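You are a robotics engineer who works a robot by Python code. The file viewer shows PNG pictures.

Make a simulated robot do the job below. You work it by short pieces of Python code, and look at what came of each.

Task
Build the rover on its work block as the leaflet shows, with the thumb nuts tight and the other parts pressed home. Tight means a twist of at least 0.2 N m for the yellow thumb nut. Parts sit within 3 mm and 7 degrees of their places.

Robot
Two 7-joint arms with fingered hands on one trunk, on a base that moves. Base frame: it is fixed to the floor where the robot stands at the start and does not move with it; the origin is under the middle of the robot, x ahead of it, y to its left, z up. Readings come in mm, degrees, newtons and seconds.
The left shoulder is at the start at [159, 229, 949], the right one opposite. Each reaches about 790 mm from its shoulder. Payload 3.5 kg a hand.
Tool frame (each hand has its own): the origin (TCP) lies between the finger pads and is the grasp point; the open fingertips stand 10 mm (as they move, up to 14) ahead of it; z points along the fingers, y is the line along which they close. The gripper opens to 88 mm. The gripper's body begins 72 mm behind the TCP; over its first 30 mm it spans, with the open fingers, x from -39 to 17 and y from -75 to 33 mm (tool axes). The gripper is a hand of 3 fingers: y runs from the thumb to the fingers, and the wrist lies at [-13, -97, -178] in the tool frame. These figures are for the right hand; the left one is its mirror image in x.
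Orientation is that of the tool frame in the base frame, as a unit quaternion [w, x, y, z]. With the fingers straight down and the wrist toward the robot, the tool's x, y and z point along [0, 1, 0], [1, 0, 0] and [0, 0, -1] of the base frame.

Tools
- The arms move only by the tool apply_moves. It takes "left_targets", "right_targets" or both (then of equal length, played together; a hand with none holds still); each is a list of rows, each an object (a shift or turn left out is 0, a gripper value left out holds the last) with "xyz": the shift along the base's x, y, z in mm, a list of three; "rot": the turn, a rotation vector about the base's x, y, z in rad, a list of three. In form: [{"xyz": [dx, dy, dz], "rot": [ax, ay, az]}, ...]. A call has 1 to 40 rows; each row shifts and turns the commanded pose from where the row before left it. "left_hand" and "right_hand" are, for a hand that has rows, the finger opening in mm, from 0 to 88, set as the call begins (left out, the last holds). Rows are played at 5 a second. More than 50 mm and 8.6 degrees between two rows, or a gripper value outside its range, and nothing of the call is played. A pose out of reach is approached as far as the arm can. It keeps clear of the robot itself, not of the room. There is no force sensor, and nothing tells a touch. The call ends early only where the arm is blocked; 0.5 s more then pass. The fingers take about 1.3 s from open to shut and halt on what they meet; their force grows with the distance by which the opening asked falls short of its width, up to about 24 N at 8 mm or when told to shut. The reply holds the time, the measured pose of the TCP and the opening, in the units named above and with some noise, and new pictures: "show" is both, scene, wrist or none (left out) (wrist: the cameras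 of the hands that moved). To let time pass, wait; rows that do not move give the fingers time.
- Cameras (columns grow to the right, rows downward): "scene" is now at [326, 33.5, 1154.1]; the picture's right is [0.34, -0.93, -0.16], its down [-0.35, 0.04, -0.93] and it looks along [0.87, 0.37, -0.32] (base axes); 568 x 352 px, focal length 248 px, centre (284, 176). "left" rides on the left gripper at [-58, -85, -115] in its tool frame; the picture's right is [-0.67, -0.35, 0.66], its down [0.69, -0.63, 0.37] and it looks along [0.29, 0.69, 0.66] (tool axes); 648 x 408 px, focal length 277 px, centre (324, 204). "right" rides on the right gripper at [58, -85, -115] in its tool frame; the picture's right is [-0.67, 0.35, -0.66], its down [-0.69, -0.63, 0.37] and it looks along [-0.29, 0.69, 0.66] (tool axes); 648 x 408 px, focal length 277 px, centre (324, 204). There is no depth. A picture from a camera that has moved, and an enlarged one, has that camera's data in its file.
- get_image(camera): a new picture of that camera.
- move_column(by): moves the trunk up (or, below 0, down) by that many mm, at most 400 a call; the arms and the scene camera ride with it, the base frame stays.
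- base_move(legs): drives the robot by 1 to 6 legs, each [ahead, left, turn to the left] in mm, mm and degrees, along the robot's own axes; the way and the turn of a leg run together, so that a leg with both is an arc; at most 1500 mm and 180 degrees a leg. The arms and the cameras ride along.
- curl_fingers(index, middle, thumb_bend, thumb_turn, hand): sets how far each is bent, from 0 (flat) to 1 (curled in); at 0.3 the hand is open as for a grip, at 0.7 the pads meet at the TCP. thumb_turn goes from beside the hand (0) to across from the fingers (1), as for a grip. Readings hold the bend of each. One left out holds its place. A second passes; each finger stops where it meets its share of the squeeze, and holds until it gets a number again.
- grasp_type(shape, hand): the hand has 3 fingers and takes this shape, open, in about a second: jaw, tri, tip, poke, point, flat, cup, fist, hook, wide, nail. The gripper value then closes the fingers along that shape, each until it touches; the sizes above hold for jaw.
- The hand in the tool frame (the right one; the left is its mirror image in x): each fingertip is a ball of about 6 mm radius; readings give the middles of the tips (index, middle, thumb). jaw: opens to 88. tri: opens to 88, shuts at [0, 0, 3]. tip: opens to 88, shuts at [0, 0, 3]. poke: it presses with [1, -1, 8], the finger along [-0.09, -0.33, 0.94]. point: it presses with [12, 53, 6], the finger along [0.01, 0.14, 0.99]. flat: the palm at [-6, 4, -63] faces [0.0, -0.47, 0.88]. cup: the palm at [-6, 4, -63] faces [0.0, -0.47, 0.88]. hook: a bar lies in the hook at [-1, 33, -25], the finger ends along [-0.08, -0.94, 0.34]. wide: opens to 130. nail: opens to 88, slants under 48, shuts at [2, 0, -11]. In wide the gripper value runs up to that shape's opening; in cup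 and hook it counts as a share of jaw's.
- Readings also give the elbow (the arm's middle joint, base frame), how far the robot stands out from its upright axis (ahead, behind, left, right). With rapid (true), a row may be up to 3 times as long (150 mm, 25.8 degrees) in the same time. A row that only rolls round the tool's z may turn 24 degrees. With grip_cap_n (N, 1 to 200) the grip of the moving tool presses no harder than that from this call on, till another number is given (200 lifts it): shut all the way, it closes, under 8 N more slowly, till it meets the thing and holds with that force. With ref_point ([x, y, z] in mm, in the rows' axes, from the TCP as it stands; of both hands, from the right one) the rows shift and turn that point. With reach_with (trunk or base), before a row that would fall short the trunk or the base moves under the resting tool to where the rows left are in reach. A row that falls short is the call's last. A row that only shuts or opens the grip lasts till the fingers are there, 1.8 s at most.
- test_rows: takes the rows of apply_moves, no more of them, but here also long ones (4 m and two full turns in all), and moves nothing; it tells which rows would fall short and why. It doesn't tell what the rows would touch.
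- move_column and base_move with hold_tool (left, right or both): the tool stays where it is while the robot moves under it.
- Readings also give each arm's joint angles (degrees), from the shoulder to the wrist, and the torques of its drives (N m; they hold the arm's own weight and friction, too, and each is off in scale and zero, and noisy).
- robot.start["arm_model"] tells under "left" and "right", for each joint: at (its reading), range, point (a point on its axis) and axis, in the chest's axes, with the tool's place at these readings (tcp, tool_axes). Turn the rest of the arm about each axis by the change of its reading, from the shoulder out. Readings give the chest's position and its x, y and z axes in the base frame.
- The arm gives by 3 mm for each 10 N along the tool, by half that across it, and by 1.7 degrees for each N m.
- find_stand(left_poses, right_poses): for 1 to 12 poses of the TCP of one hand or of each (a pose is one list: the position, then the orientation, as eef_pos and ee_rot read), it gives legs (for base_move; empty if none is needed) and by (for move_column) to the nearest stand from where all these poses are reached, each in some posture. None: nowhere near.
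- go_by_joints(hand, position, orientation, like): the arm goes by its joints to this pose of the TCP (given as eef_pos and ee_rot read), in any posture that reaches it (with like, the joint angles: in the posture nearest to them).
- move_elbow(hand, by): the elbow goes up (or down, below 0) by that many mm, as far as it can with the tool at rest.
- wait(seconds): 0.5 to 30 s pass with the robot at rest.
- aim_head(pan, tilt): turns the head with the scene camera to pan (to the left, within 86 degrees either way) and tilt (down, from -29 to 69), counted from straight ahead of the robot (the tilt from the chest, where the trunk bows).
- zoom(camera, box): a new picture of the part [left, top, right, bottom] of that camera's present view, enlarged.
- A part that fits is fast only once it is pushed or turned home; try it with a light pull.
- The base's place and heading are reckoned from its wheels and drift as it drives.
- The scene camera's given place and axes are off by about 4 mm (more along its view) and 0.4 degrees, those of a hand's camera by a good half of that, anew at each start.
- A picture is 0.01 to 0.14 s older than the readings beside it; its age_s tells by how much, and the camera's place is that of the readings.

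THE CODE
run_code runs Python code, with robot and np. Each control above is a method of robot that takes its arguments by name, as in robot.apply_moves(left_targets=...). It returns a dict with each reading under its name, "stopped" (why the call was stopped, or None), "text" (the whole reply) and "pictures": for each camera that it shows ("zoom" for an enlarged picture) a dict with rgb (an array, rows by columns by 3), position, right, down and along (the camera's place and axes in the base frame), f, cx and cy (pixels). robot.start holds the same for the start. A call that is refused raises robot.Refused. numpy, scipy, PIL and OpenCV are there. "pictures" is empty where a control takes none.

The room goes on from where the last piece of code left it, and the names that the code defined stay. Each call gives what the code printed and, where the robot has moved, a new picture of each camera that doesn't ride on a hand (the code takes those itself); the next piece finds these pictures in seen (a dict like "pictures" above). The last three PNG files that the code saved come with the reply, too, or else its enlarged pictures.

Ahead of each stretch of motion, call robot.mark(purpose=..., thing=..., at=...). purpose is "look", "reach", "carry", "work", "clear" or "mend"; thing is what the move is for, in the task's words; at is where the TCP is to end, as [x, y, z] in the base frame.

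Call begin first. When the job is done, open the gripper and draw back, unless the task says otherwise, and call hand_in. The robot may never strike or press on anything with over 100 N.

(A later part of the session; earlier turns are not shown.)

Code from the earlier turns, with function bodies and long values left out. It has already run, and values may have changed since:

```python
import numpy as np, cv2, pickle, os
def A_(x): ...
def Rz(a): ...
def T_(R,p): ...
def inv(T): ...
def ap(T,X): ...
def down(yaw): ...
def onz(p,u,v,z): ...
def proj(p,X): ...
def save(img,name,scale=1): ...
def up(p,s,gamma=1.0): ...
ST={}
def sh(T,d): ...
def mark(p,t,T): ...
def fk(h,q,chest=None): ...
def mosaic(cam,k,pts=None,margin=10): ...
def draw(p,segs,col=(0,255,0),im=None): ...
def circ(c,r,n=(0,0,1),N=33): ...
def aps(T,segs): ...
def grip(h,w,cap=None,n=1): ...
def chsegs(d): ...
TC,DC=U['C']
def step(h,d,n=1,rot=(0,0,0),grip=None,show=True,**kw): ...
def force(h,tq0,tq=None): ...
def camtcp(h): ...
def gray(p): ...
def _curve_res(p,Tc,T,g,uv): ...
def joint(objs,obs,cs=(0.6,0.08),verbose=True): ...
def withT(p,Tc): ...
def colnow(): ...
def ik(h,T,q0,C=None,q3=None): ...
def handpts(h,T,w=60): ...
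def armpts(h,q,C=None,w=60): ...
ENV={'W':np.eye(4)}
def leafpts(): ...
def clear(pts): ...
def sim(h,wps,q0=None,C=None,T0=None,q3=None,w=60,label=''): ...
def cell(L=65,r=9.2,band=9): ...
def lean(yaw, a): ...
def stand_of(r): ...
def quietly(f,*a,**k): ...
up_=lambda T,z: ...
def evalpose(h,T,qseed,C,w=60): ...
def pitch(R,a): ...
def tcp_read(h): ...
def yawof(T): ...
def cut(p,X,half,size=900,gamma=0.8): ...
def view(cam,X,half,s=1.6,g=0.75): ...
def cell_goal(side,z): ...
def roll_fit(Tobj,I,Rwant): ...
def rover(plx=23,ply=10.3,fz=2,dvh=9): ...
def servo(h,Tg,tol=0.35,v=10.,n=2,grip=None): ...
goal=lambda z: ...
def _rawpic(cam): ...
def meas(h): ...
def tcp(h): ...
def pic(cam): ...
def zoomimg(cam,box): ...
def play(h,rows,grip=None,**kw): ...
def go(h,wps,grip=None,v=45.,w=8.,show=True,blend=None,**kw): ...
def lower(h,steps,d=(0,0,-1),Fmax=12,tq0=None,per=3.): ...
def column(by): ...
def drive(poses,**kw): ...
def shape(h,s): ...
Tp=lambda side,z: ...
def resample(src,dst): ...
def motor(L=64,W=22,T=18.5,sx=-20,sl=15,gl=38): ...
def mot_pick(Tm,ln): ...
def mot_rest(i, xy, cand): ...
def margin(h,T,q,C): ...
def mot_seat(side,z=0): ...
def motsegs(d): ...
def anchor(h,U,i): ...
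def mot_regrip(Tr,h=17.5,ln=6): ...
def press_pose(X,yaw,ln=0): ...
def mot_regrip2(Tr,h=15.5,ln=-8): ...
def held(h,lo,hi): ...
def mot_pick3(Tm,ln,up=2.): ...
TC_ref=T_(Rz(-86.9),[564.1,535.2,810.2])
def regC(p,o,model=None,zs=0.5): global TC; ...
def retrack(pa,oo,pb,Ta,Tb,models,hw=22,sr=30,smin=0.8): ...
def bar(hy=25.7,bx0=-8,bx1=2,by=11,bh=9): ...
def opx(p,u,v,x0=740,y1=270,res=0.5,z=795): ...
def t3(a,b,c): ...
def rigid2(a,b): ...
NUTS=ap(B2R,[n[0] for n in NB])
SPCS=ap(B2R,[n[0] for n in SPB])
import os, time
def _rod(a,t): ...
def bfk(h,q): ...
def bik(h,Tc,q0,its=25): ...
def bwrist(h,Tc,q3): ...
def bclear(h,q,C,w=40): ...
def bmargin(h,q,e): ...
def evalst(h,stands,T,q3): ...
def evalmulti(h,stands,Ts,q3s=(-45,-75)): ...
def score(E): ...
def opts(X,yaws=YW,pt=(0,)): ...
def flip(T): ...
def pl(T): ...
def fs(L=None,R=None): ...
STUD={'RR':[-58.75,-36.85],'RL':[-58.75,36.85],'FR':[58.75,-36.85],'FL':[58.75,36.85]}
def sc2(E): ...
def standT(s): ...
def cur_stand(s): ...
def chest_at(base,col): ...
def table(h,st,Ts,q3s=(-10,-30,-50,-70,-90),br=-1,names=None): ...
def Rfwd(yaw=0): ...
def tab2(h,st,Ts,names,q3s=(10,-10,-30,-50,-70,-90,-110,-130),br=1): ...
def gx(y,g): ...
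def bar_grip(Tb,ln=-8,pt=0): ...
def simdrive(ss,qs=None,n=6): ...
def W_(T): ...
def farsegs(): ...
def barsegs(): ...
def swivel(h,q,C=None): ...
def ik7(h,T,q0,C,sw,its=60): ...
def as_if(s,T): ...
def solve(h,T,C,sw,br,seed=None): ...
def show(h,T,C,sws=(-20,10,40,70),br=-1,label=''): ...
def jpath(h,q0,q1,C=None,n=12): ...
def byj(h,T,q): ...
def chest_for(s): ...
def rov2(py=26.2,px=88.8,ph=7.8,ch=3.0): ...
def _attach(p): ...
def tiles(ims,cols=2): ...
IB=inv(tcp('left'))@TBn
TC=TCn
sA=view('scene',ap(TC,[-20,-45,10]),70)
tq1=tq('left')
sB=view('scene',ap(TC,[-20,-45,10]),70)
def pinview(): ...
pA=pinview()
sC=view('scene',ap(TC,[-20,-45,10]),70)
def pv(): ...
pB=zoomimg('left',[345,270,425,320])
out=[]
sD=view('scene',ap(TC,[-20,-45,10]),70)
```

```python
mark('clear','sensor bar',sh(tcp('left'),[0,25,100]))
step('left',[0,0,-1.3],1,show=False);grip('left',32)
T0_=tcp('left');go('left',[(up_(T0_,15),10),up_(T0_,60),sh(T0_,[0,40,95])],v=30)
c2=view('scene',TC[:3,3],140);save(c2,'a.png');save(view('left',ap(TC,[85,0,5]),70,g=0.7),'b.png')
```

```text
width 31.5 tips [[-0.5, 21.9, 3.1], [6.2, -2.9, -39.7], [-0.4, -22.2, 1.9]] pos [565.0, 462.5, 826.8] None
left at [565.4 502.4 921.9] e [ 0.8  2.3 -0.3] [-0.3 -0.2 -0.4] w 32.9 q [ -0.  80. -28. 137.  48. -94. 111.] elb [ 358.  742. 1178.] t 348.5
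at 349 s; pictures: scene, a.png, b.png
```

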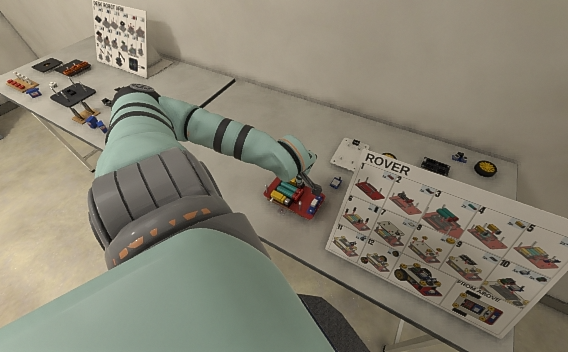

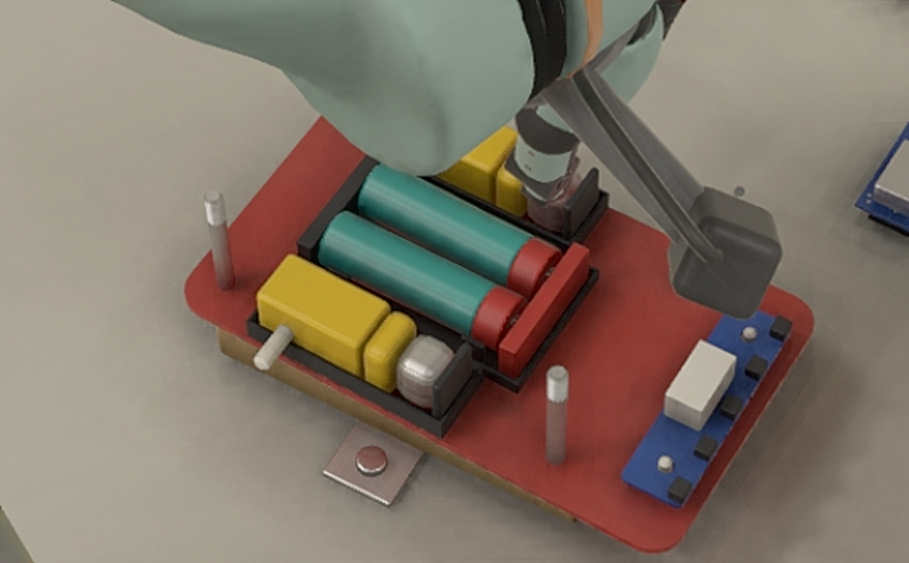

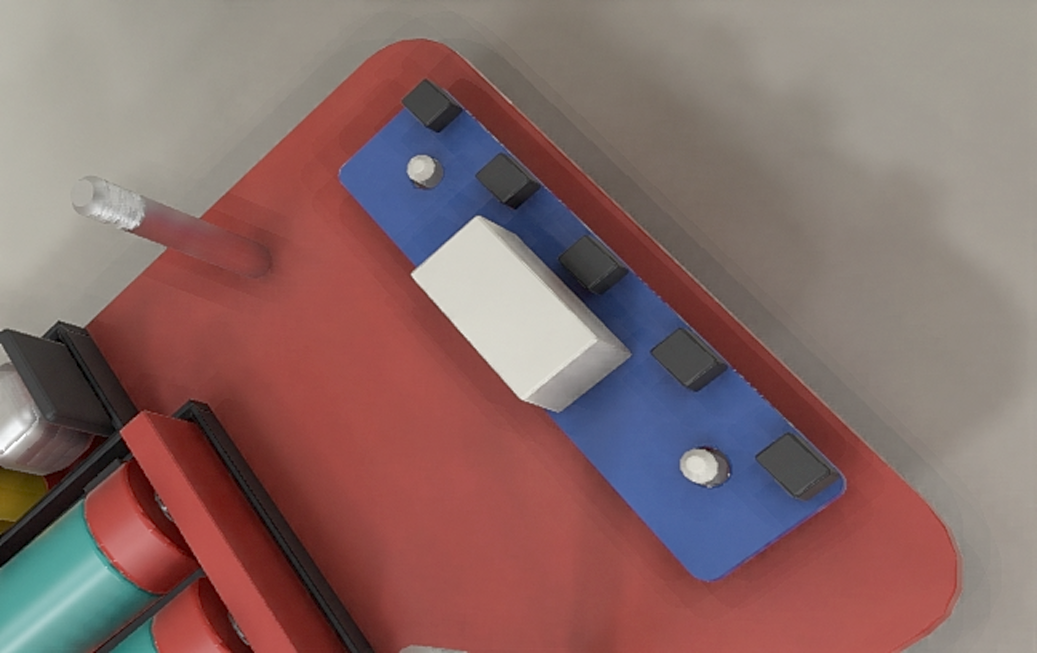

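```python
for st in ((185,190,-65),(180,230,-62),(185,170,-72)):
    C=W_(chest_at(st,280));print(st)
    for k,X,yw_ in (('s0',SPCS[0],-105),('s3',SPCS[3],-105),('n0',NUTS[0],-105)):
        show('left',W_(T_(down(yw_),X-A_([0,0,3]))),C,sws=(30,55,80),br=1,label=k)
    for k in ('RR','FR'):
        for yw_ in (-150,-105): show('left',W_(T_(down(yw_),ap(TC_ref,STUD[k]+[35]))),C,sws=(50,80,110),br=1,label=k+str(yw_))
```

```text
(185, 190, -65)
s0 sw 30 [ -0.  81. -37.  72. -46.  46.  72.] m 65(j1) [ 83. 179.  64.] elb [ 680.  391. 1179.]
s0 sw 55 [ 29.  89. -85.  73.  -6.  41.  49.] m 58(j2) [113. 179.  65.] elb [ 701.  344. 1223.]
s0 sw 80 [  62.   83. -137.   72.   29.   49.   24.] m 9(j3) [123. 179.  64.] elb [ 710.  279. 1245.]
s3 sw 30 [ 34.  74. -69.  58. -40.  46.  77.] m 55(j4) [ 78. 167.  64.] elb [ 698.  287. 1167.]
s3 sw 55 [  54.   74. -108.   58.   -2.   44.   57.] m 39(j3) [108. 167.  64.] elb [ 705.  247. 1201.]
s3 sw 80 [  69.   67. -142.   57.   30.   50.   38.] m 4(j3) [111. 167.  64.] elb [ 699.  199. 1218.]
n0 sw 30 [ -5.  80. -36.  81. -48.  36.  79.] m 61(j1) [ 64. 222.  44.] elb [ 674.  402. 1173.]
n0 sw 55 [ 27.  88. -85.  82.   2.  31.  46.] m 58(j2) [ 90. 222.  44.] elb [ 700.  348. 1219.]
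n0 sw 80 [  62.   82. -138.   81.   41.   41.   15.] m 9(j3) [ 99. 222.  44.] elb [ 710.  276. 1243.]
RR-150 sw 50 [-81.  48.  16.  85. -86.  83. -10.] m -14(j1) [184. 388.  93.] elb [ 449.  601. 1254.]
RR-150 sw 80 [-83.  68.  -6.  85. -50.  64. -19.] m -17(j1) [184. 388.  93.] elb [ 529.  571. 1287.]
RR-150 sw 110 [-70.  86. -40.  86. -11.  58. -43.] m -3(j1) [169. 388.  93.] elb [ 605.  518. 1280.]
RR-105 sw 50 [-82.  40.  16.  79. -61.  77.   9.] m -16(j1) [180. 437.  93.] elb [ 407.  606. 1246.]
RR-105 sw 80 [-84.  58.  -6.  79. -25.  67.  -8.] m -17(j1) [180. 437.  93.] elb [ 484.  591. 1278.]
RR-105 sw 110 [-74.  76. -38.  79.   8.  72. -31.] m -8(j1) [180. 430.  93.] elb [ 561.  554. 1271.]
FR-150 sw 50 [-82.  56.  14. 107. -83.  67.  17.] m -15(j1) [ 67. 390.  93.] elb [ 484.  592. 1268.]
FR-150 sw 80 [-85.  79.  -2. 106. -43.  45.   2.] m -19(j1) [ 67. 390.  93.] elb [ 576.  538. 1306.]
FR-150 sw 110 [-57. 101. -48. 108.   8.  41. -39.] m 8(j1) [ 67. 344.  93.] elb [ 652.  453. 1298.]
FR-105 sw 50 [-85.  43.  15. 105. -59.  53.  34.] m -19(j1) [ 63. 439.  93.] elb [ 419.  605. 1268.]
FR-105 sw 80 [-88.  66.  -2. 104. -11.  42.   3.] m -22(j1) [ 63. 439.  93.] elb [ 518.  574. 1306.]
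FR-105 sw 110 [-76.  89. -32. 105.  30.  53. -35.] m -10(j1) [ 63. 384.  93.] elb [ 609.  510. 1298.]
(180, 230, -62)
s0 sw 30 [ 21.  79. -58.  68. -43.  45.  75.] m 65(j4) [ 83. 179.  64.] elb [ 684.  400. 1176.]
s0 sw 55 [  49.   81. -103.   68.   -3.   41.   52.] m 43(j3) [110. 179.  64.] elb [ 699.  353. 1217.]
s0 sw 80 [  70.   74. -143.   67.   31.   49.   29.] m 4(j3) [118. 179.  64.] elb [ 700.  294. 1238.]
s3 sw 30 [ 47.  64. -81.  45. -38.  50.  76.] m 42(j4) [ 67. 167.  64.] elb [ 684.  284. 1155.]
s3 sw 55 [  60.   62. -113.   45.   -4.   49.   61.] m 33(j3) [ 86. 167.  64.] elb [ 685.  255. 1180.]
s3 sw 80 [  69.   57. -143.   44.   27.   54.   47.] m 4(j3) [ 89. 167.  64.] elb [ 678.  220. 1193.]
n0 sw 30 [ 18.  79. -57.  77. -45.  35.  82.] m 66(j4) [ 67. 222.  44.] elb [ 681.  410. 1170.]
n0 sw 55 [  48.   81. -104.   77.    5.   31.   49.] m 42(j3) [ 90. 222.  44.] elb [ 699.  355. 1215.]
n0 sw 80 [  71.   73. -144.   77.   44.   41.   19.] m 2(j3) [ 93. 223.  44.] elb [ 700.  288. 1238.]
RR-150 sw 50 [-81.  54.  15.  95. -84.  76.   2.] m -14(j1) [184. 388.  93.] elb [ 455.  648. 1262.]
RR-150 sw 80 [-83.  76.  -4.  95. -47.  56. -10.] m -17(j1) [184. 388.  93.] elb [ 542.  609. 1298.]
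RR-150 sw 110 [-63.  96. -44.  96.  -4.  51. -40.] m 2(j1) [182. 373.  93.] elb [ 619.  541. 1291.]
RR-105 sw 50 [-83.  45.  16.  90. -59.  66.  20.] m -17(j1) [180. 437.  93.] elb [ 404.  657. 1259.]
RR-105 sw 80 [-86.  65.  -4.  90. -19.  56.  -2.] m -19(j1) [180. 437.  93.] elb [ 492.  635. 1294.]
RR-105 sw 110 [-74.  85. -36.  91.  17.  63. -31.] m -7(j1) [180. 413.  93.] elb [ 576.  585. 1287.]
FR-150 sw 50 [-78.  65.  12. 112. -80.  60.  28.] m -11(j1) [ 67. 390.  93.] elb [ 510.  629. 1268.]
FR-150 sw 80 [-81.  90.  -3. 112. -37.  38.   8.] m -14(j1) [ 67. 390.  93.] elb [ 598.  561. 1307.]
FR-150 sw 110 [  34.  105. -137.  114.   14.   38.  -40.] m 10(j3) [ 67. 331.  93.] elb [ 665.  463. 1299.]
FR-105 sw 50 [-83.  51.  14. 112. -58.  43.  45.] m -17(j1) [ 63. 439.  93.] elb [ 436.  652. 1269.]
FR-105 sw 80 [-86.  76.  -2. 112.  -0.  32.   3.] m -20(j1) [ 63. 439.  93.] elb [ 539.  609. 1307.]
FR-105 sw 110 [-65.  99. -40. 113.  43.  49. -40.] m 1(j1) [ 63. 367.  93.] elb [ 626.  530. 1299.]
(185, 170, -72)
s0 sw 30 [-27.  78. -12.  74. -48.  48.  69.] m 39(j1) [ 80. 179.  65.] elb [ 672.  379. 1181.]
s0 sw 55 [-11.  91. -47.  75.  -8.  43.  47.] m 55(j1) [111. 179.  64.] elb [ 697.  334. 1224.]
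s0 sw 80 [  38.   93. -115.   75.   26.   50.   21.] m 32(j3) [125. 179.  64.] elb [ 712.  267. 1248.]
s3 sw 30 [  9.  80. -45.  64. -42.  45.  76.] m 62(j4) [ 83. 167.  64.] elb [ 701.  284. 1172.]
s3 sw 55 [ 35.  85. -90.  65.  -3.  42.  54.] m 56(j3) [116. 167.  64.] elb [ 713.  239. 1211.]
s3 sw 80 [  61.   80. -135.   64.   31.   49.   32.] m 11(j3) [122. 167.  64.] elb [ 711.  182. 1231.]
n0 sw 30 [-30.  76. -12.  83. -50.  39.  75.] m 36(j1) [ 60. 222.  44.] elb [ 664.  391. 1175.]
n0 sw 55 [-14.  90. -46.  84.  -3.  33.  45.] m 52(j1) [ 88. 222.  44.] elb [ 695.  340. 1220.]
n0 sw 80 [  37.   93. -115.   84.   36.   42.   12.] m 32(j3) [100. 222.  44.] elb [ 712.  267. 1245.]
RR-150 sw 50 [-81.  39.  16.  75. -88.  89. -21.] m -15(j1) [184. 388.  93.] elb [ 451.  555. 1242.]
RR-150 sw 80 [-83.  57.  -7.  75. -53.  71. -28.] m -16(j1) [179. 388.  93.] elb [ 522.  534. 1272.]
RR-150 sw 110 [-73.  73. -39.  75. -16.  65. -47.] m -7(j1) [154. 388.  93.] elb [ 591.  492. 1265.]
RR-105 sw 50 [-81.  33.  17.  65. -64.  87.  -1.] m -14(j1) [180. 437.  93.] elb [ 419.  557. 1229.]
RR-105 sw 80 [-82.  48.  -9.  65. -30.  79. -14.] m -15(j1) [180. 437.  93.] elb [ 482.  548. 1255.]
RR-105 sw 110 [-75.  63. -39.  66.   0.  82. -33.] m -8(j1) [180. 437.  93.] elb [ 547.  522. 1249.]
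FR-150 sw 50 [-85.  44.  16. 100. -85.  73.   7.] m -18(j1) [ 67. 390.  93.] elb [ 468.  552. 1266.]
FR-150 sw 80 [-88.  66.  -3. 100. -48.  51.  -5.] m -21(j1) [ 67. 390.  93.] elb [ 559.  511. 1303.]
FR-150 sw 110 [-76.  88. -33. 101.  -1.  45. -39.] m -9(j1) [ 67. 358.  93.] elb [ 639.  439. 1296.]
FR-105 sw 50 [-88.  33.  16.  96. -60.  62.  24.] m -21(j1) [ 63. 439.  93.] elb [ 411.  559. 1264.]
FR-105 sw 80 [-90.  55.  -4.  96. -18.  51.  -0.] m -23(j1) [ 63. 439.  93.] elb [ 505.  538. 1300.]
FR-105 sw 110 [-81.  76. -31.  97.  20.  58. -33.] m -15(j1) [ 63. 400.  93.] elb [ 595.  486. 1292.]
at 349 s; pictures: none, as the robot has not moved
```

```python
for st in ((178,215,-25),(178,215,-10)):
    C=W_(chest_at(st,280));print(st)
    for k in ('RR','FR','FL'):
        for yw_ in (-140,-105,-70):
            for br in (1,-1): show('left',W_(T_(down(yw_),ap(TC_ref,STUD[k]+[45]))),C,sws=(45,),br=br,label=k+str(yw_))
```

```text
(178, 215, -25)
RR-140 sw 45 [-10.  96. -39.  96. -69.  73.  19.] m 48(j4) [183. 395. 103.] elb [ 433.  710. 1256.]
RR-140 sw 45 [ -10.   96.  -39.   96.  152.  -73. -120.] m 12(j5) [183. 395. 103.] elb [ 432.  710. 1256.]
RR-105 sw 45 [-40.  92. -11.  97. -51.  57.  39.] m 25(j1) [180. 437. 103.] elb [ 386.  730. 1258.]
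RR-105 sw 45 [ -40.   92.  -11.   97.  159.  -57. -111.] m 4(j5) [180. 437. 103.] elb [ 386.  730. 1258.]
RR-70 sw 45 [-59.  86.   5. 104. -36.  33.  62.] m 6(j1) [182. 487. 103.] elb [ 337.  743. 1263.]
RR-70 sw 45 [ -59.   86.    5.  104.  161.  -33. -101.] m 3(j5) [182. 487. 103.] elb [ 337.  743. 1263.]
FR-140 sw 45 [ 46.  94. -95. 109. -63.  55.  40.] m 34(j4) [ 66. 397. 103.] elb [ 497.  668. 1264.]
FR-140 sw 45 [  46.   94.  -95.  109.  146.  -55. -111.] m 18(j5) [ 66. 397. 103.] elb [ 497.  668. 1264.]
FR-105 sw 45 [  3.  98. -54. 114. -49.  35.  61.] m 30(j4) [ 63. 439. 103.] elb [ 447.  702. 1264.]
FR-105 sw 45 [   3.   98.  -55.  114.  149.  -35. -101.] m 14(j5) [ 63. 439. 103.] elb [ 447.  702. 1264.]
FR-70 sw 45 [-32.  96. -23. 121. -53.   7. 102.] m 23(j4) [ 65. 489. 103.] elb [ 404.  723. 1263.]
FR-70 sw 45 [-32.  96. -23. 121. 129.  -7. -72.] m 22(j4) [ 65. 489. 103.] elb [ 404.  723. 1263.]
FL-140 sw 45 [  58.   87. -103.   92.  -57.   66.   29.] m 43(j3) [ 78. 323. 103.] elb [ 529.  639. 1255.]
FL-140 sw 45 [  58.   87. -103.   92.  159.  -66. -115.] m 5(j5) [ 78. 323. 103.] elb [ 529.  639. 1255.]
FL-105 sw 45 [ 38.  95. -85.  99. -41.  44.  52.] m 44(j4) [ 84. 365. 103.] elb [ 489.  675. 1259.]
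FL-105 sw 45 [  38.   95.  -86.   99.  163.  -44. -105.] m 1(j5) [ 84. 365. 103.] elb [ 489.  675. 1259.]
FL-70 sw 45 [  7.  98. -58. 110. -26.  15.  79.] m 33(j4) [ 91. 415. 103.] elb [ 451.  699. 1264.]
FL-70 sw 45 [  7.  98. -58. 110. 161. -15. -93.] m 3(j5) [ 91. 415. 103.] elb [ 451.  700. 1264.]
(178, 215, -10)
RR-140 sw 45 [  61.   84. -106.   89.  -65.   74.   18.] m 40(j3) [183. 395. 103.] elb [ 428.  708. 1252.]
RR-140 sw 45 [  61.   84. -106.   89.  156.  -74. -120.] m 7(j5) [183. 395. 103.] elb [ 428.  708. 1252.]
RR-105 sw 45 [ 46.  92. -93.  93. -48.  57.  40.] m 50(j4) [180. 437. 103.] elb [ 384.  734. 1255.]
RR-105 sw 45 [  46.   92.  -93.   93.  163.  -57. -110.] m 1(j5) [180. 437. 103.] elb [ 384.  734. 1255.]
RR-70 sw 45 [ 18.  97. -67. 103. -32.  31.  65.] m 41(j4) [182. 487. 103.] elb [ 336.  753. 1260.]
RR-70 sw 45 [ 18.  97. -67. 103. 164. -31. -99.] m 0(j5) [182. 487. 103.] elb [ 336.  753. 1260.]
FR-140 sw 45 [  77.   73. -120.   98.  -56.   58.   36.] m 27(j3) [ 66. 397. 103.] elb [ 482.  659. 1261.]
FR-140 sw 45 [  77.   73. -120.   98.  155.  -58. -112.] m 8(j5) [ 66. 397. 103.] elb [ 482.  659. 1261.]
FR-105 sw 45 [  70.   82. -116.  106.  -41.   36.   59.] m 30(j3) [ 63. 439. 103.] elb [ 443.  697. 1265.]
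FR-105 sw 45 [  70.   82. -116.  106.  157.  -36. -103.] m 6(j5) [ 63. 439. 103.] elb [ 443.  697. 1265.]
FR-70 sw 45 [  61.   89. -111.  117.  -38.    6.   93.] m 27(j4) [ 65. 489. 103.] elb [ 407.  721. 1265.]
FR-70 sw 45 [  61.   89. -110.  117.  142.   -6.  -81.] m 21(j5) [ 65. 489. 103.] elb [ 407.  721. 1265.]
FL-140 sw 45 [  76.   64. -117.   79.  -53.   72.   25.] m 29(j3) [ 78. 323. 103.] elb [ 507.  627. 1243.]
FL-140 sw 45 [  76.   64. -117.   79.  167.  -72. -115.] m -2(j5) [ 78. 323. 103.] elb [ 507.  627. 1243.]
FL-105 sw 45 [  73.   74. -116.   89.  -35.   48.   50.] m 31(j3) [ 84. 365. 103.] elb [ 476.  667. 1253.]
FL-105 sw 45 [  73.   74. -116.   89.  170.  -48. -104.] m -5(j5) [ 84. 365. 103.] elb [ 476.  667. 1253.]
FL-70 sw 45 [  70.   81. -115.  102.  -19.   16.   76.] m 31(j3) [ 91. 416. 103.] elb [ 446.  694. 1263.]
FL-70 sw 45 [  70.   81. -115.  102.  169.  -16.  -95.] m -4(j5) [ 91. 415. 103.] elb [ 446.  695. 1263.]
at 349 s; pictures: none, as the robot has not moved
```

```python
ENV['W']=T_(Rz(yawof(TC)),TC[:3,3])@inv(TC_ref)
SP=(180,215,-66);SQ=(180,215,-22)
Cp=chest_for(cur_stand(SP));Tpre=W_(T_(down(-105),SPCS[0]+A_([0,0,105])))
m,q1=solve('left',Tpre,Cp,55,1);print(m,q1.round(0))
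o=jpath('left',A_(ST['left_joint angles']),q1);simdrive([cur_stand(SP)],{'left':q1})
show('left',W_(T_(down(-105),SPCS[0]-A_([0,0,3]))),Cp,sws=(55,),br=1)
```

```text
17.038260085329227 [  78.  103. -130.   88.   -8.   41.   57.]
jpath leaf/wall/table [ 64. 360. 124.] tcp [[563.0, 505.0, 923.0], [608.0, 481.0, 888.0], [644.0, 505.0, 878.0], [654.0, 571.0, 893.0], [620.0, 657.0, 925.0]] max tilt 8.0 min z 878.0
left leaf/wall/table [100. 179. 172.] tcp path [[620.0, 657.0], [764.0, 425.0], [807.0, 155.0]] z 925.0
right leaf/wall/table [278. 579. 540.] tcp path [[455.0, -71.0], [330.0, -182.0], [172.0, -236.0]] z 1292.0
gaps [295, 285, 276, 266, 258, 250, 244]
 sw 55 [ 34.  88. -89.  74.  -4.  40.  50.] m 57(j3) [115. 179.  65.] elb [ 706.  349. 1223.]
at 349 s; pictures: none, as the robot has not moved
```

```python
Tpre=W_(T_(down(-105),SPCS[0]+A_([0,0,115])));m,q1=solve('left',Tpre,Cp,45,1);print(m,q1.round(0));o=jpath('left',A_(ST['left_joint angles']),q1)
assert o[:,5].min()>878
mark('reach','spacer',W_(SPCS[0]))
shape('left','jaw')
byj('left',fk('left',q1)[0],q1)
r=drive([cur_stand(SP)])
def traysegs(W): return [circ(ap(W,X),6.75) for X in SPCS]+[circ(ap(W,X),13) for X in NUTS]
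t1=mosaic('left',3);save(draw(up(t1,0.8,0.7),traysegs(ENV['W'])),'a.png')
```

```text
42.088148247555324 [  7. 105. -50.  89. -24.  43.  72.]
jpath leaf/wall/table [ 78. 353. 151.] tcp [[563.0, 505.0, 923.0], [624.0, 514.0, 910.0], [661.0, 537.0, 912.0], [659.0, 582.0, 917.0], [620.0, 657.0, 935.0]] max tilt 13.0 min z 910.0
jaw [[-5.5, 49.5, 2.3], [8.3, 45.4, 3.6], [-0.2, -49.1, 0.8]]
left at [620.7 657.2 934.8] e [0.5 0.2 0.2] [-0.2  0.1  0.2] w 83.1 q [  5. 106. -48.  89. -23.  42.  71.] sw 46 t 352.7 
t 355.4 base [172.8, 235.2, -68.2] chest [173.3, 247.3, 1242.3] trunk [-318.0, 137.0] stopped None []
took 2.6999999999999886 stands out [486.0, 264.0, 674.0, 535.0]
at 355 s; pictures: scene, a.png
```

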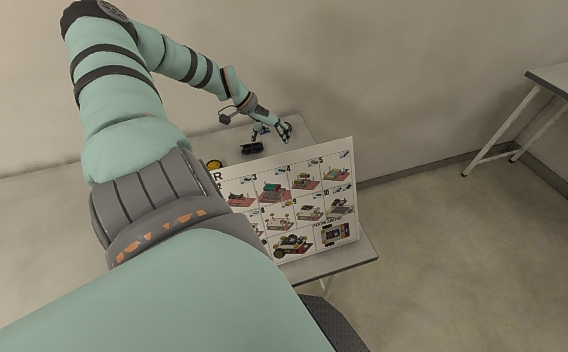

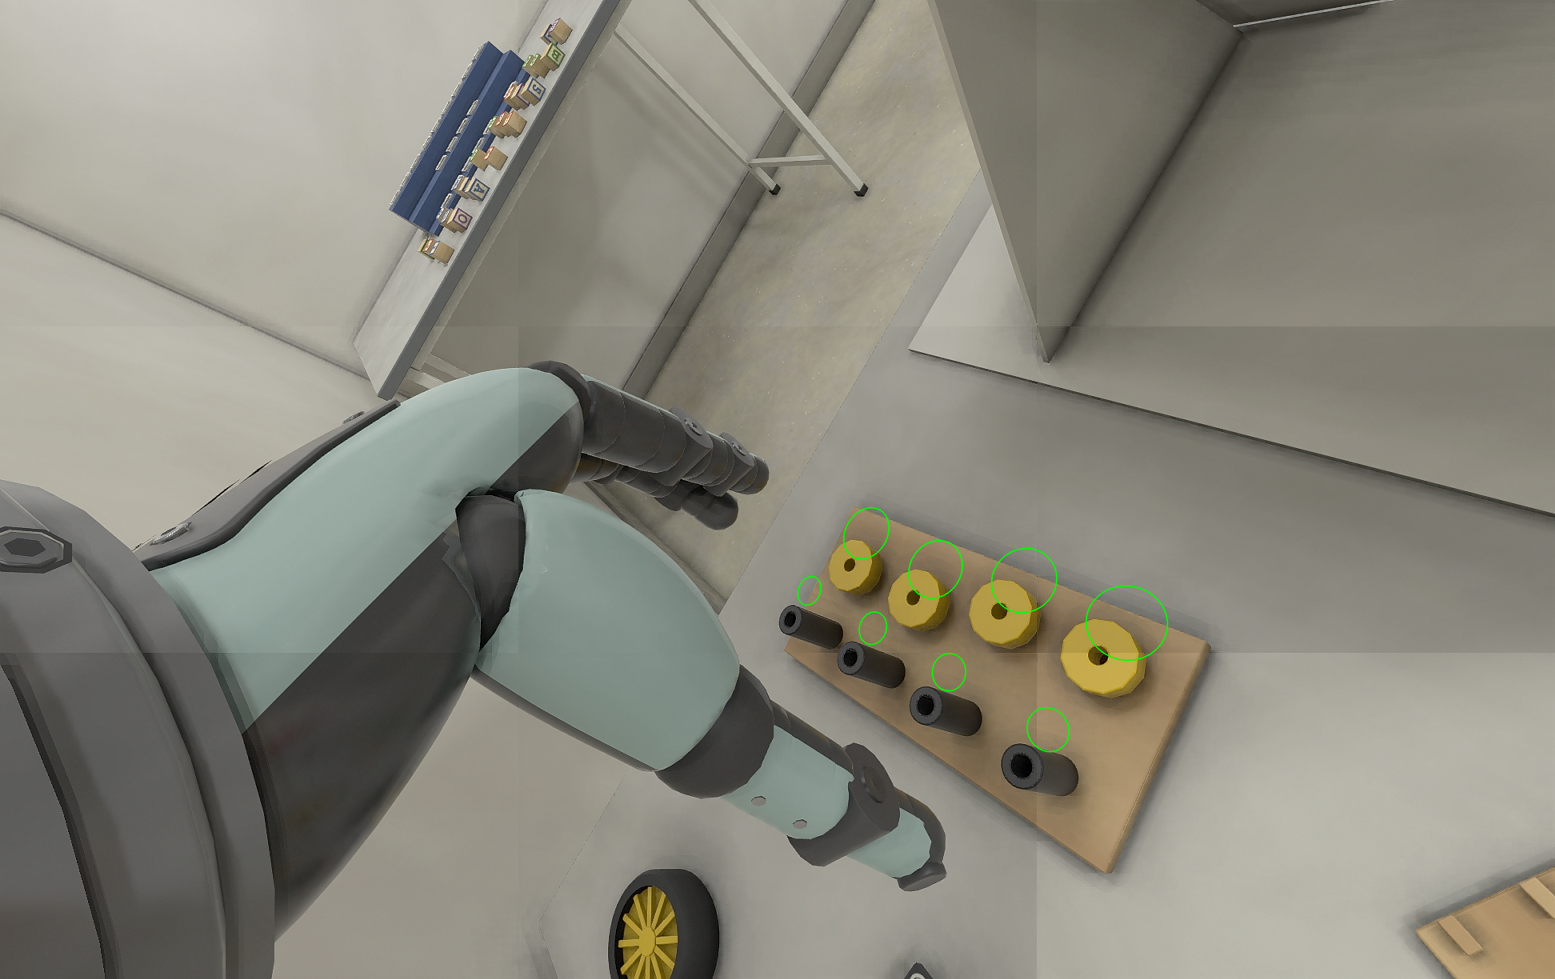

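```python
src='''
def traymodel():
    M={}
    for i in range(4): M['s%d'%i]=list(SPCS[i]);M['n%d'%i]=list(NUTS[i])
    return M
def ringfit(p,c,rings,R=None,sr=4.,st=0.1,N=48,ch=None):
    """slide the circle set in its plane to the strongest edges. rings: (radius,dz,sign[,a0,a1]); sign +1: brighter outside"""
    g=p['rgb'].astype('float32');g=g.mean(2) if ch is None else g@A_(ch).astype('float32');g=cv2.GaussianBlur(g,(0,0),1.0);R=np.eye(3) if R is None else R;c=A_(c);sc=0
    for rng,s_ in ((sr,max(sr/16,st)),(max(sr/8,3*st),st/2)):
        a=np.arange(-rng,rng+1e-6,s_);D=np.stack(np.meshgrid(a,a),-1).reshape(-1,2)@R[:,:2].T;tot=0
        for rg in rings:
            r,dz,sg=rg[:3];t=np.radians(np.linspace(*(rg[3:5] if len(rg)>3 else (0,360)),N,endpoint=False));u=np.c_[np.cos(t),np.sin(t)]@R[:,:2].T;v=[]
            for dr in (0.25,-0.25):
                uv=(proj(p,c+R[:,2]*dz+D[:,None]+(r+dr)*u[None])-0.5).astype('float32');v.append(cv2.remap(g,uv[...,0],uv[...,1],cv2.INTER_LINEAR))
            d=(v[0]-v[1]);d=d*sg if sg else np.abs(d);tot=tot+(np.sign(d)*np.sqrt(np.abs(d))).mean(1)
        k=np.argmax(tot);c=c+D[k];sc=tot[k]
    return c,float(sc)
'''
open('lib17.py','w').write(src);exec(src)
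p=up(t1,0.8,0.7)
o={'s0':(1022,765),'s1':(926,705),'s2':(850,657),'s3':(790,619),'n0':(1098,655),'n1':(998,611),'n2':(912,598),'n3':(849,565)}
U=joint({'T':dict(m=traymodel(),T=ENV['W'],dof='xyzw',prior=[99,99,1,1,1,9])},[(p,{'T':o})],cs=(.3,.1));WT=U['T'][0]
for k in o:
    X=onz(p,*o[k],ap(WT,traymodel()[k])[2]);print(k,X.round(1),(X-ap(WT,traymodel()[k])).round(1))
Xs=onz(p,*o['s0'],819.)
Rs=down(-105+yawof(WT))
def sp_grip(X,R,depth=7.): return T_(R,A_(X)-A_([0,0,depth])-R@A_([1.6,-0.7,3]))
Tg=sp_grip(Xs,Rs);ENV['W']=T_(Rz(yawof(WT)),np.r_[WT[:2,3],0]);sim('left',[up_(Tg,28),Tg])
go('left',[up_(Tg,28)],grip=28,v=30);print('sw',swivel('left',A_(ST['left_joint angles'])),A_(clear(armpts('left',A_(ST['left_joint angles']))[0])).round(0),ST['left_fingertips'])
t2=view('left',Xs-A_([0,0,8]),45,g=0.6);save(draw(t2,[circ(Xs,6.75),circ(Xs,3.5),circ(Xs-A_([0,0,31.5]),6.75)]),'a.png')
```

```text
T [7.28 7.15 0.  ] [0.   0.   0.17] sd [0.93 4.52 0.82 0.32] 
 rms 0.84 [('l0.n3', 1.97), ('l0.s2', 0.84), ('l0.n2', 0.66)] cam dev [0.01]
s0 [821.5 154.8 819.5] [-0.1  0.3  0. ]
s1 [828.4 115.4 819.3] [-0.1  0.3  0. ]
s2 [835.4  75.  818.5] [-0.1 -1.1  0. ]
s3 [841.9  36.1 818.9] [-0.4 -0.2  0. ]
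n0 [778.4 147.2 798.9] [0. 0. 0.]
n1 [785.5 107.3 798.9] [ 0.3 -0.3  0. ]
n2 [802.1  70.6 798.4] [ 0.4 -0.6  0. ]
n3 [807.6  32.8 801.1] [0.7 2.9 0. ]
 q [  5.  89. -48.  75. -31.  43.  70.] err 0 margin 49(j2) leaf/wall/table [109. 180.  91.] elbow [ 699.  387. 1215.]
 q [  6.  84. -48.  70. -34.  43.  69.] err 0 margin 63(j2) leaf/wall/table [ 91. 180.  63.] elbow [ 697.  382. 1188.]
left at [820.  154.8 842.9] e [ 0.3  1.2 -0.3] [-0.4 -0.  -0.3] w 24.6 q [  6.  90. -50.  76. -27.  42.  66.] elb [ 700.  382. 1222.] t 357.1
sw 41.53531260385379 [111. 181.  92.] [[-5.6, 16.1, 3.1], [9.2, 19.0, 3.3], [-0.3, -15.6, 1.6]]
at 357 s; pictures: scene, a.png
```

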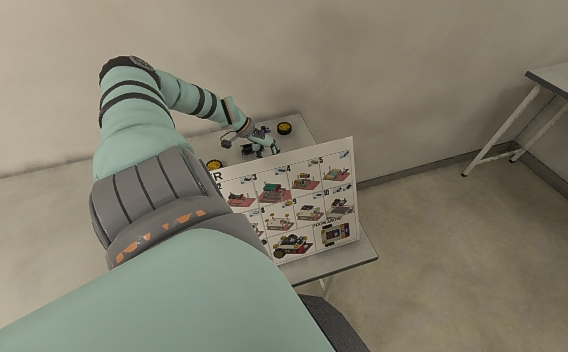

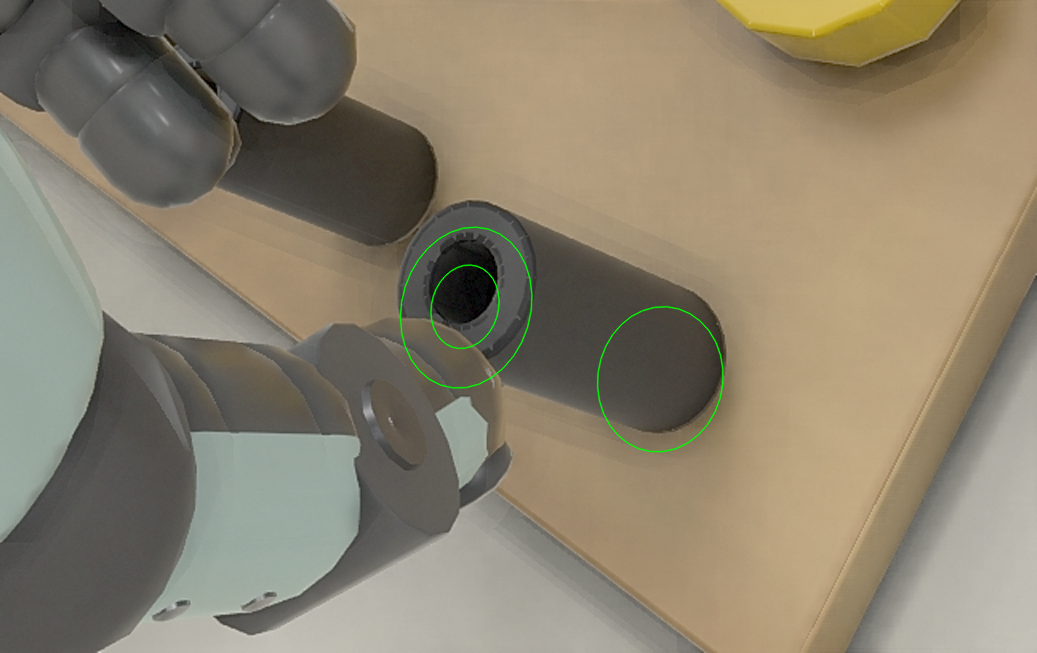

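```python
def spacer(r=6.75,ri=3.5,H=31.5):
    return {'out':circ([0,0,0],r,N=73),'in':circ([0,0,0],ri,N=73),'bot':circ([0,0,-H],r,N=73),'side':('cyl',[0,0,0],[0,0,-H],r),'c':[0,0,0]}
X2,sc_=ringfit(t2,Xs,[(3.5,0,1)],sr=4);print(X2,sc_)
o={'out':[(470,200),(430,216),(404,256),(398,296),(536,275),(526,228),(520,330)],'in':[(468,239),(432,283),(462,323),(498,279)],'bot':[(726,360),(716,310),(700,412),(660,432)],'side':[(600,247),(680,284),(540,399),(620,427)]}
U=joint({'S':dict(m=spacer,T=T_(np.eye(3),X2),dof='xyz',dims=dict(r=6.75,ri=3.5,H=31.5),dsig=1.5,prior=[9,9,.5,1,1,1])},[(t2,{'S':o})],cs=(.05,.05));DS=U['S'][1];Xs=U['S'][0][:3,3]
def spsegs(): return [circ([0,0,0],DS['r']),circ([0,0,0],DS['ri']),circ([0,0,-DS['H']],DS['r'])]
save(draw(t2,aps(U['S'][0],spsegs())),'a.png')
```

```text
[820.17 152.95 819.  ] 6.557734966278076
S [820.07 153.17 819.  ] [0. 0. 0.] sd [0.22 0.42 0.5 ] {'r': 7.2, 'ri': 3.5, 'H': 31.32}
 rms 0.17 [('l0.side', 0.19), ('l0.bot', 0.17), ('l0.out', 0.15)] cam dev [0.]
at 357 s; pictures: a.png
```

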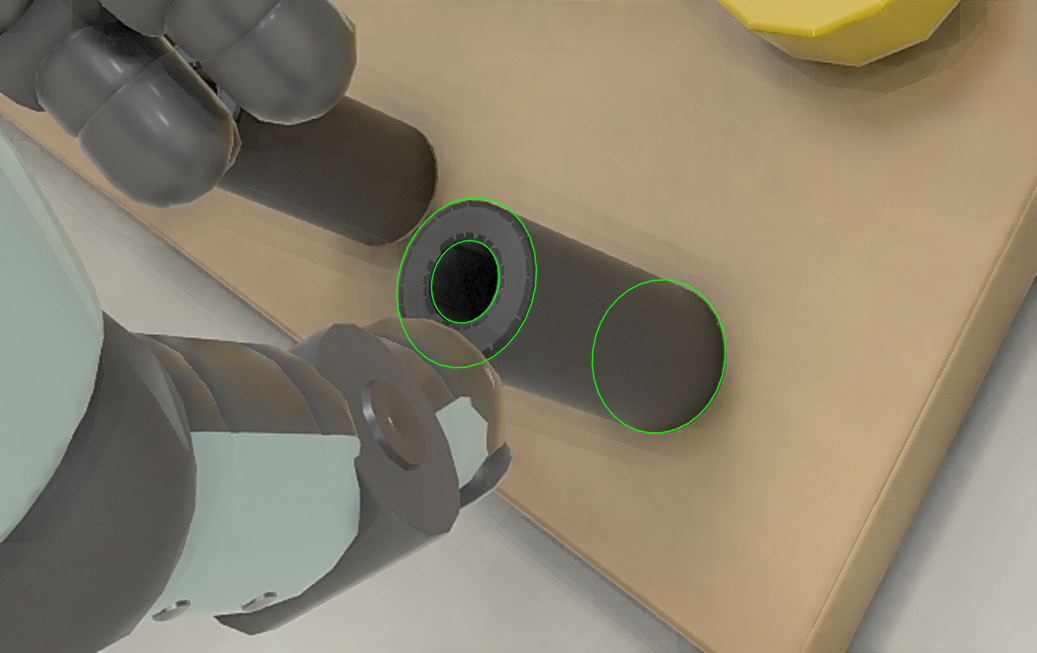

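```python
def sp_grip(X,R,depth=7.): return T_(R,A_(X)-A_([0,0,depth])-R@A_([1.7,0.8,2.7]))
Tg=sp_grip(Xs,Rs)
go('left',[(up_(Tg,17),12),(Tg,9)]);print(ST['left_fingertips'])
t3=view('left',Xs-A_([0,0,14]),40,g=0.6);save(draw(t3,aps(T_(np.eye(3),Xs),spsegs())),'a.png')
```

```text
left at [818.6 154.4 814.7] e [-0.4 -0.9  0.1] [0.2 0.1 0.3] w 28.4 q [  7.  86. -52.  72. -29.  42.  67.] elb [ 697.  377. 1196.] t 358.1
[[-5.1, 20.4, 3.0], [9.2, 20.8, 2.9], [0.7, -21.2, 2.4]]
at 358 s; pictures: scene, a.png
```

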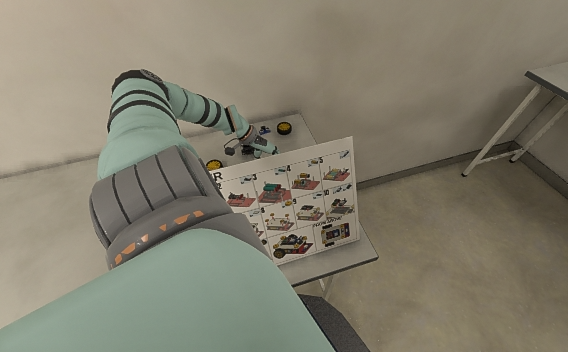

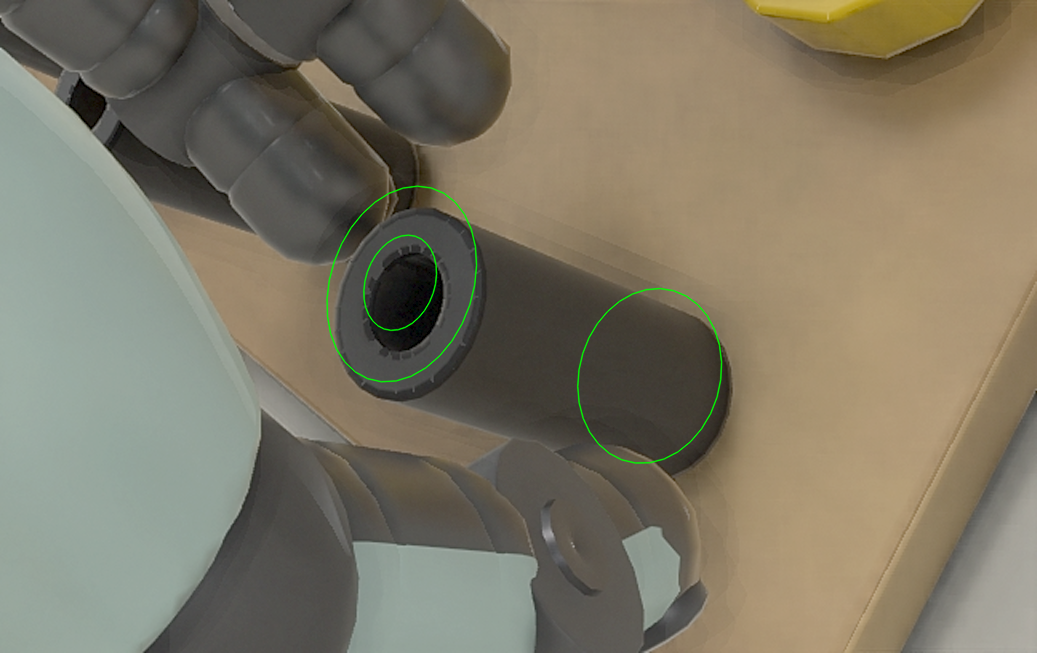

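```python
t3=view('left',Xs-A_([0,0,14]),40,g=0.6)
X3,sc_=ringfit(t3,Xs,[(3.5,0,1),(7.15,0,0)],sr=4);print(X3,X3-Xs,sc_)
Tg=sp_grip(X3,Rs);go('left',[Tg],v=3);time.sleep(0.5)
t4=view('left',Xs-A_([0,0,14]),40,g=0.6);X4,sc_=ringfit(t4,X3,[(3.5,0,1),(7.15,0,0)],sr=4);print(X4-X3,'in tool',ap(inv(tcp('left')),X4))
save(draw(t4,aps(T_(np.eye(3),X4),spsegs())),'a.png')
```

```text
[820.67 154.72 819.  ] [0.6  1.55 0.  ] 11.486028671264648
left at [819.2 155.9 814.7] e [ 0.4 -0.4 -0.5] [ 0.2 -0.1  0.3] w 28.4 q [  7.  86. -52.  72. -29.  42.  66.] elb [ 697.  377. 1196.] t 358.6
[ 0.   -0.15  0.  ] in tool [ 1.74  0.95 -4.3 ]
at 359 s; pictures: scene, a.png
```

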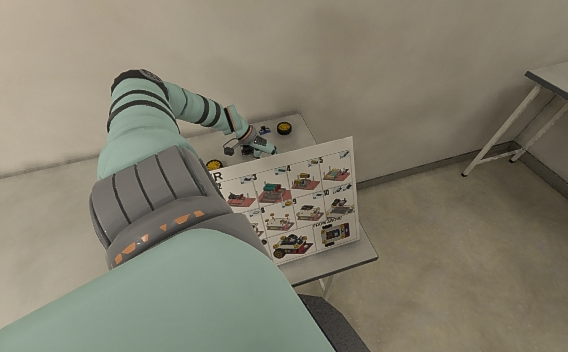

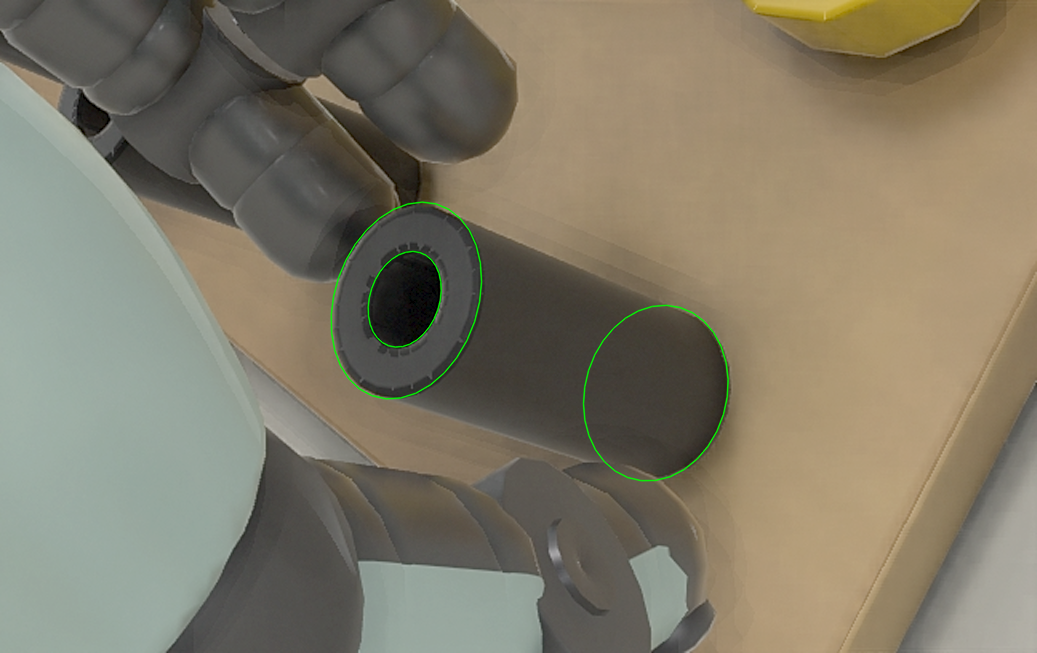

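```python
grip('left',0,10);time.sleep(0.4)
t5=view('left',Xs-A_([0,0,14]),40,g=0.6);save(draw(t5,aps(T_(np.eye(3),X4),spsegs())),'a.png')
```

```text
width 6.4 tips [[-5.2, 7.7, 2.9], [9.9, 8.8, 2.5], [0.3, -10.7, 1.7]] pos [819.0, 155.3, 814.1] None
at 360 s; pictures: scene, a.png
```

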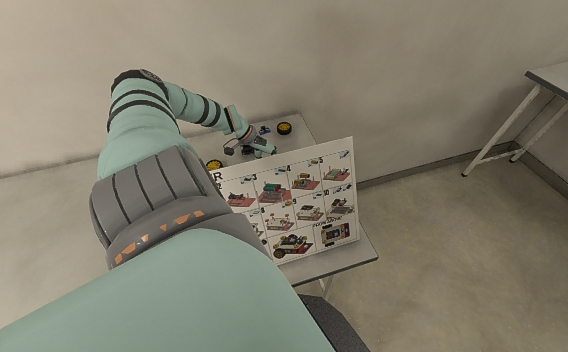

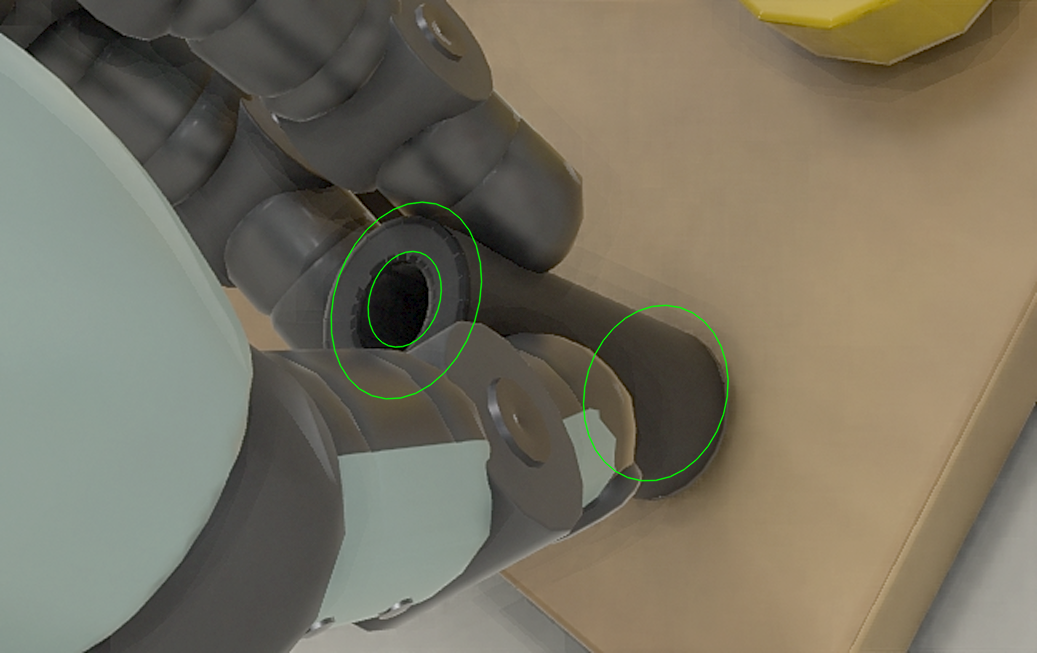

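```python
mark('carry','spacer',W_(ap(TC_ref,STUD['RL']+[75])))
T0_=tcp('left');Tl=T_(Rz(-18)@T0_[:3,:3],T0_[:3,3]+A_([-20,15,115]))
go('left',[(up_(T0_,14),9),(up_(T0_,50),25),Tl],v=35);held('left',3,10)
hx,hy,hh=ST['robot x, y, heading'];SPo=(hx,hy,hh);SQo=(hx,hy,hh+44);simdrive([SQo])
r=drive([SQo]);held('left',3,10);time.sleep(0.4)
c3=view('scene',W_(TC_ref)[:3,3],140);save(draw(c3,aps(W_(TC_ref),chsegs(DC))),'a.png')
t6=view('left',ap(tcp('left'),[1.7,1,10]),40,g=0.6);save(t6,'b.png')
```

```text
left at [799.  170.3 929.5] e [-0.5 -1.8 -0.5] [-0.1 -0.1  0.1] w 6.3 q [  3. 105. -48.  85. -28.  57.  53.] elb [ 694.  384. 1298.] t 362.4
left leaf/wall/table [123. 177. 179.] tcp path [[798.0, 173.0], [775.0, 412.0], [665.0, 625.0]] z 931.0
right leaf/wall/table [274. 566. 540.] tcp path [[160.0, -232.0], [336.0, -203.0], [488.0, -110.0]] z 1292.0
gaps [257, 257, 257, 257, 257, 257, 257]
t 364.9 base [179.0, 230.8, -24.4] chest [165.8, 238.4, 1242.8] trunk [-318.0, 137.0] stopped None []
took 2.5 stands out [487.0, 256.0, 698.0, 535.0]
at 365 s; pictures: scene, a.png, b.png
```

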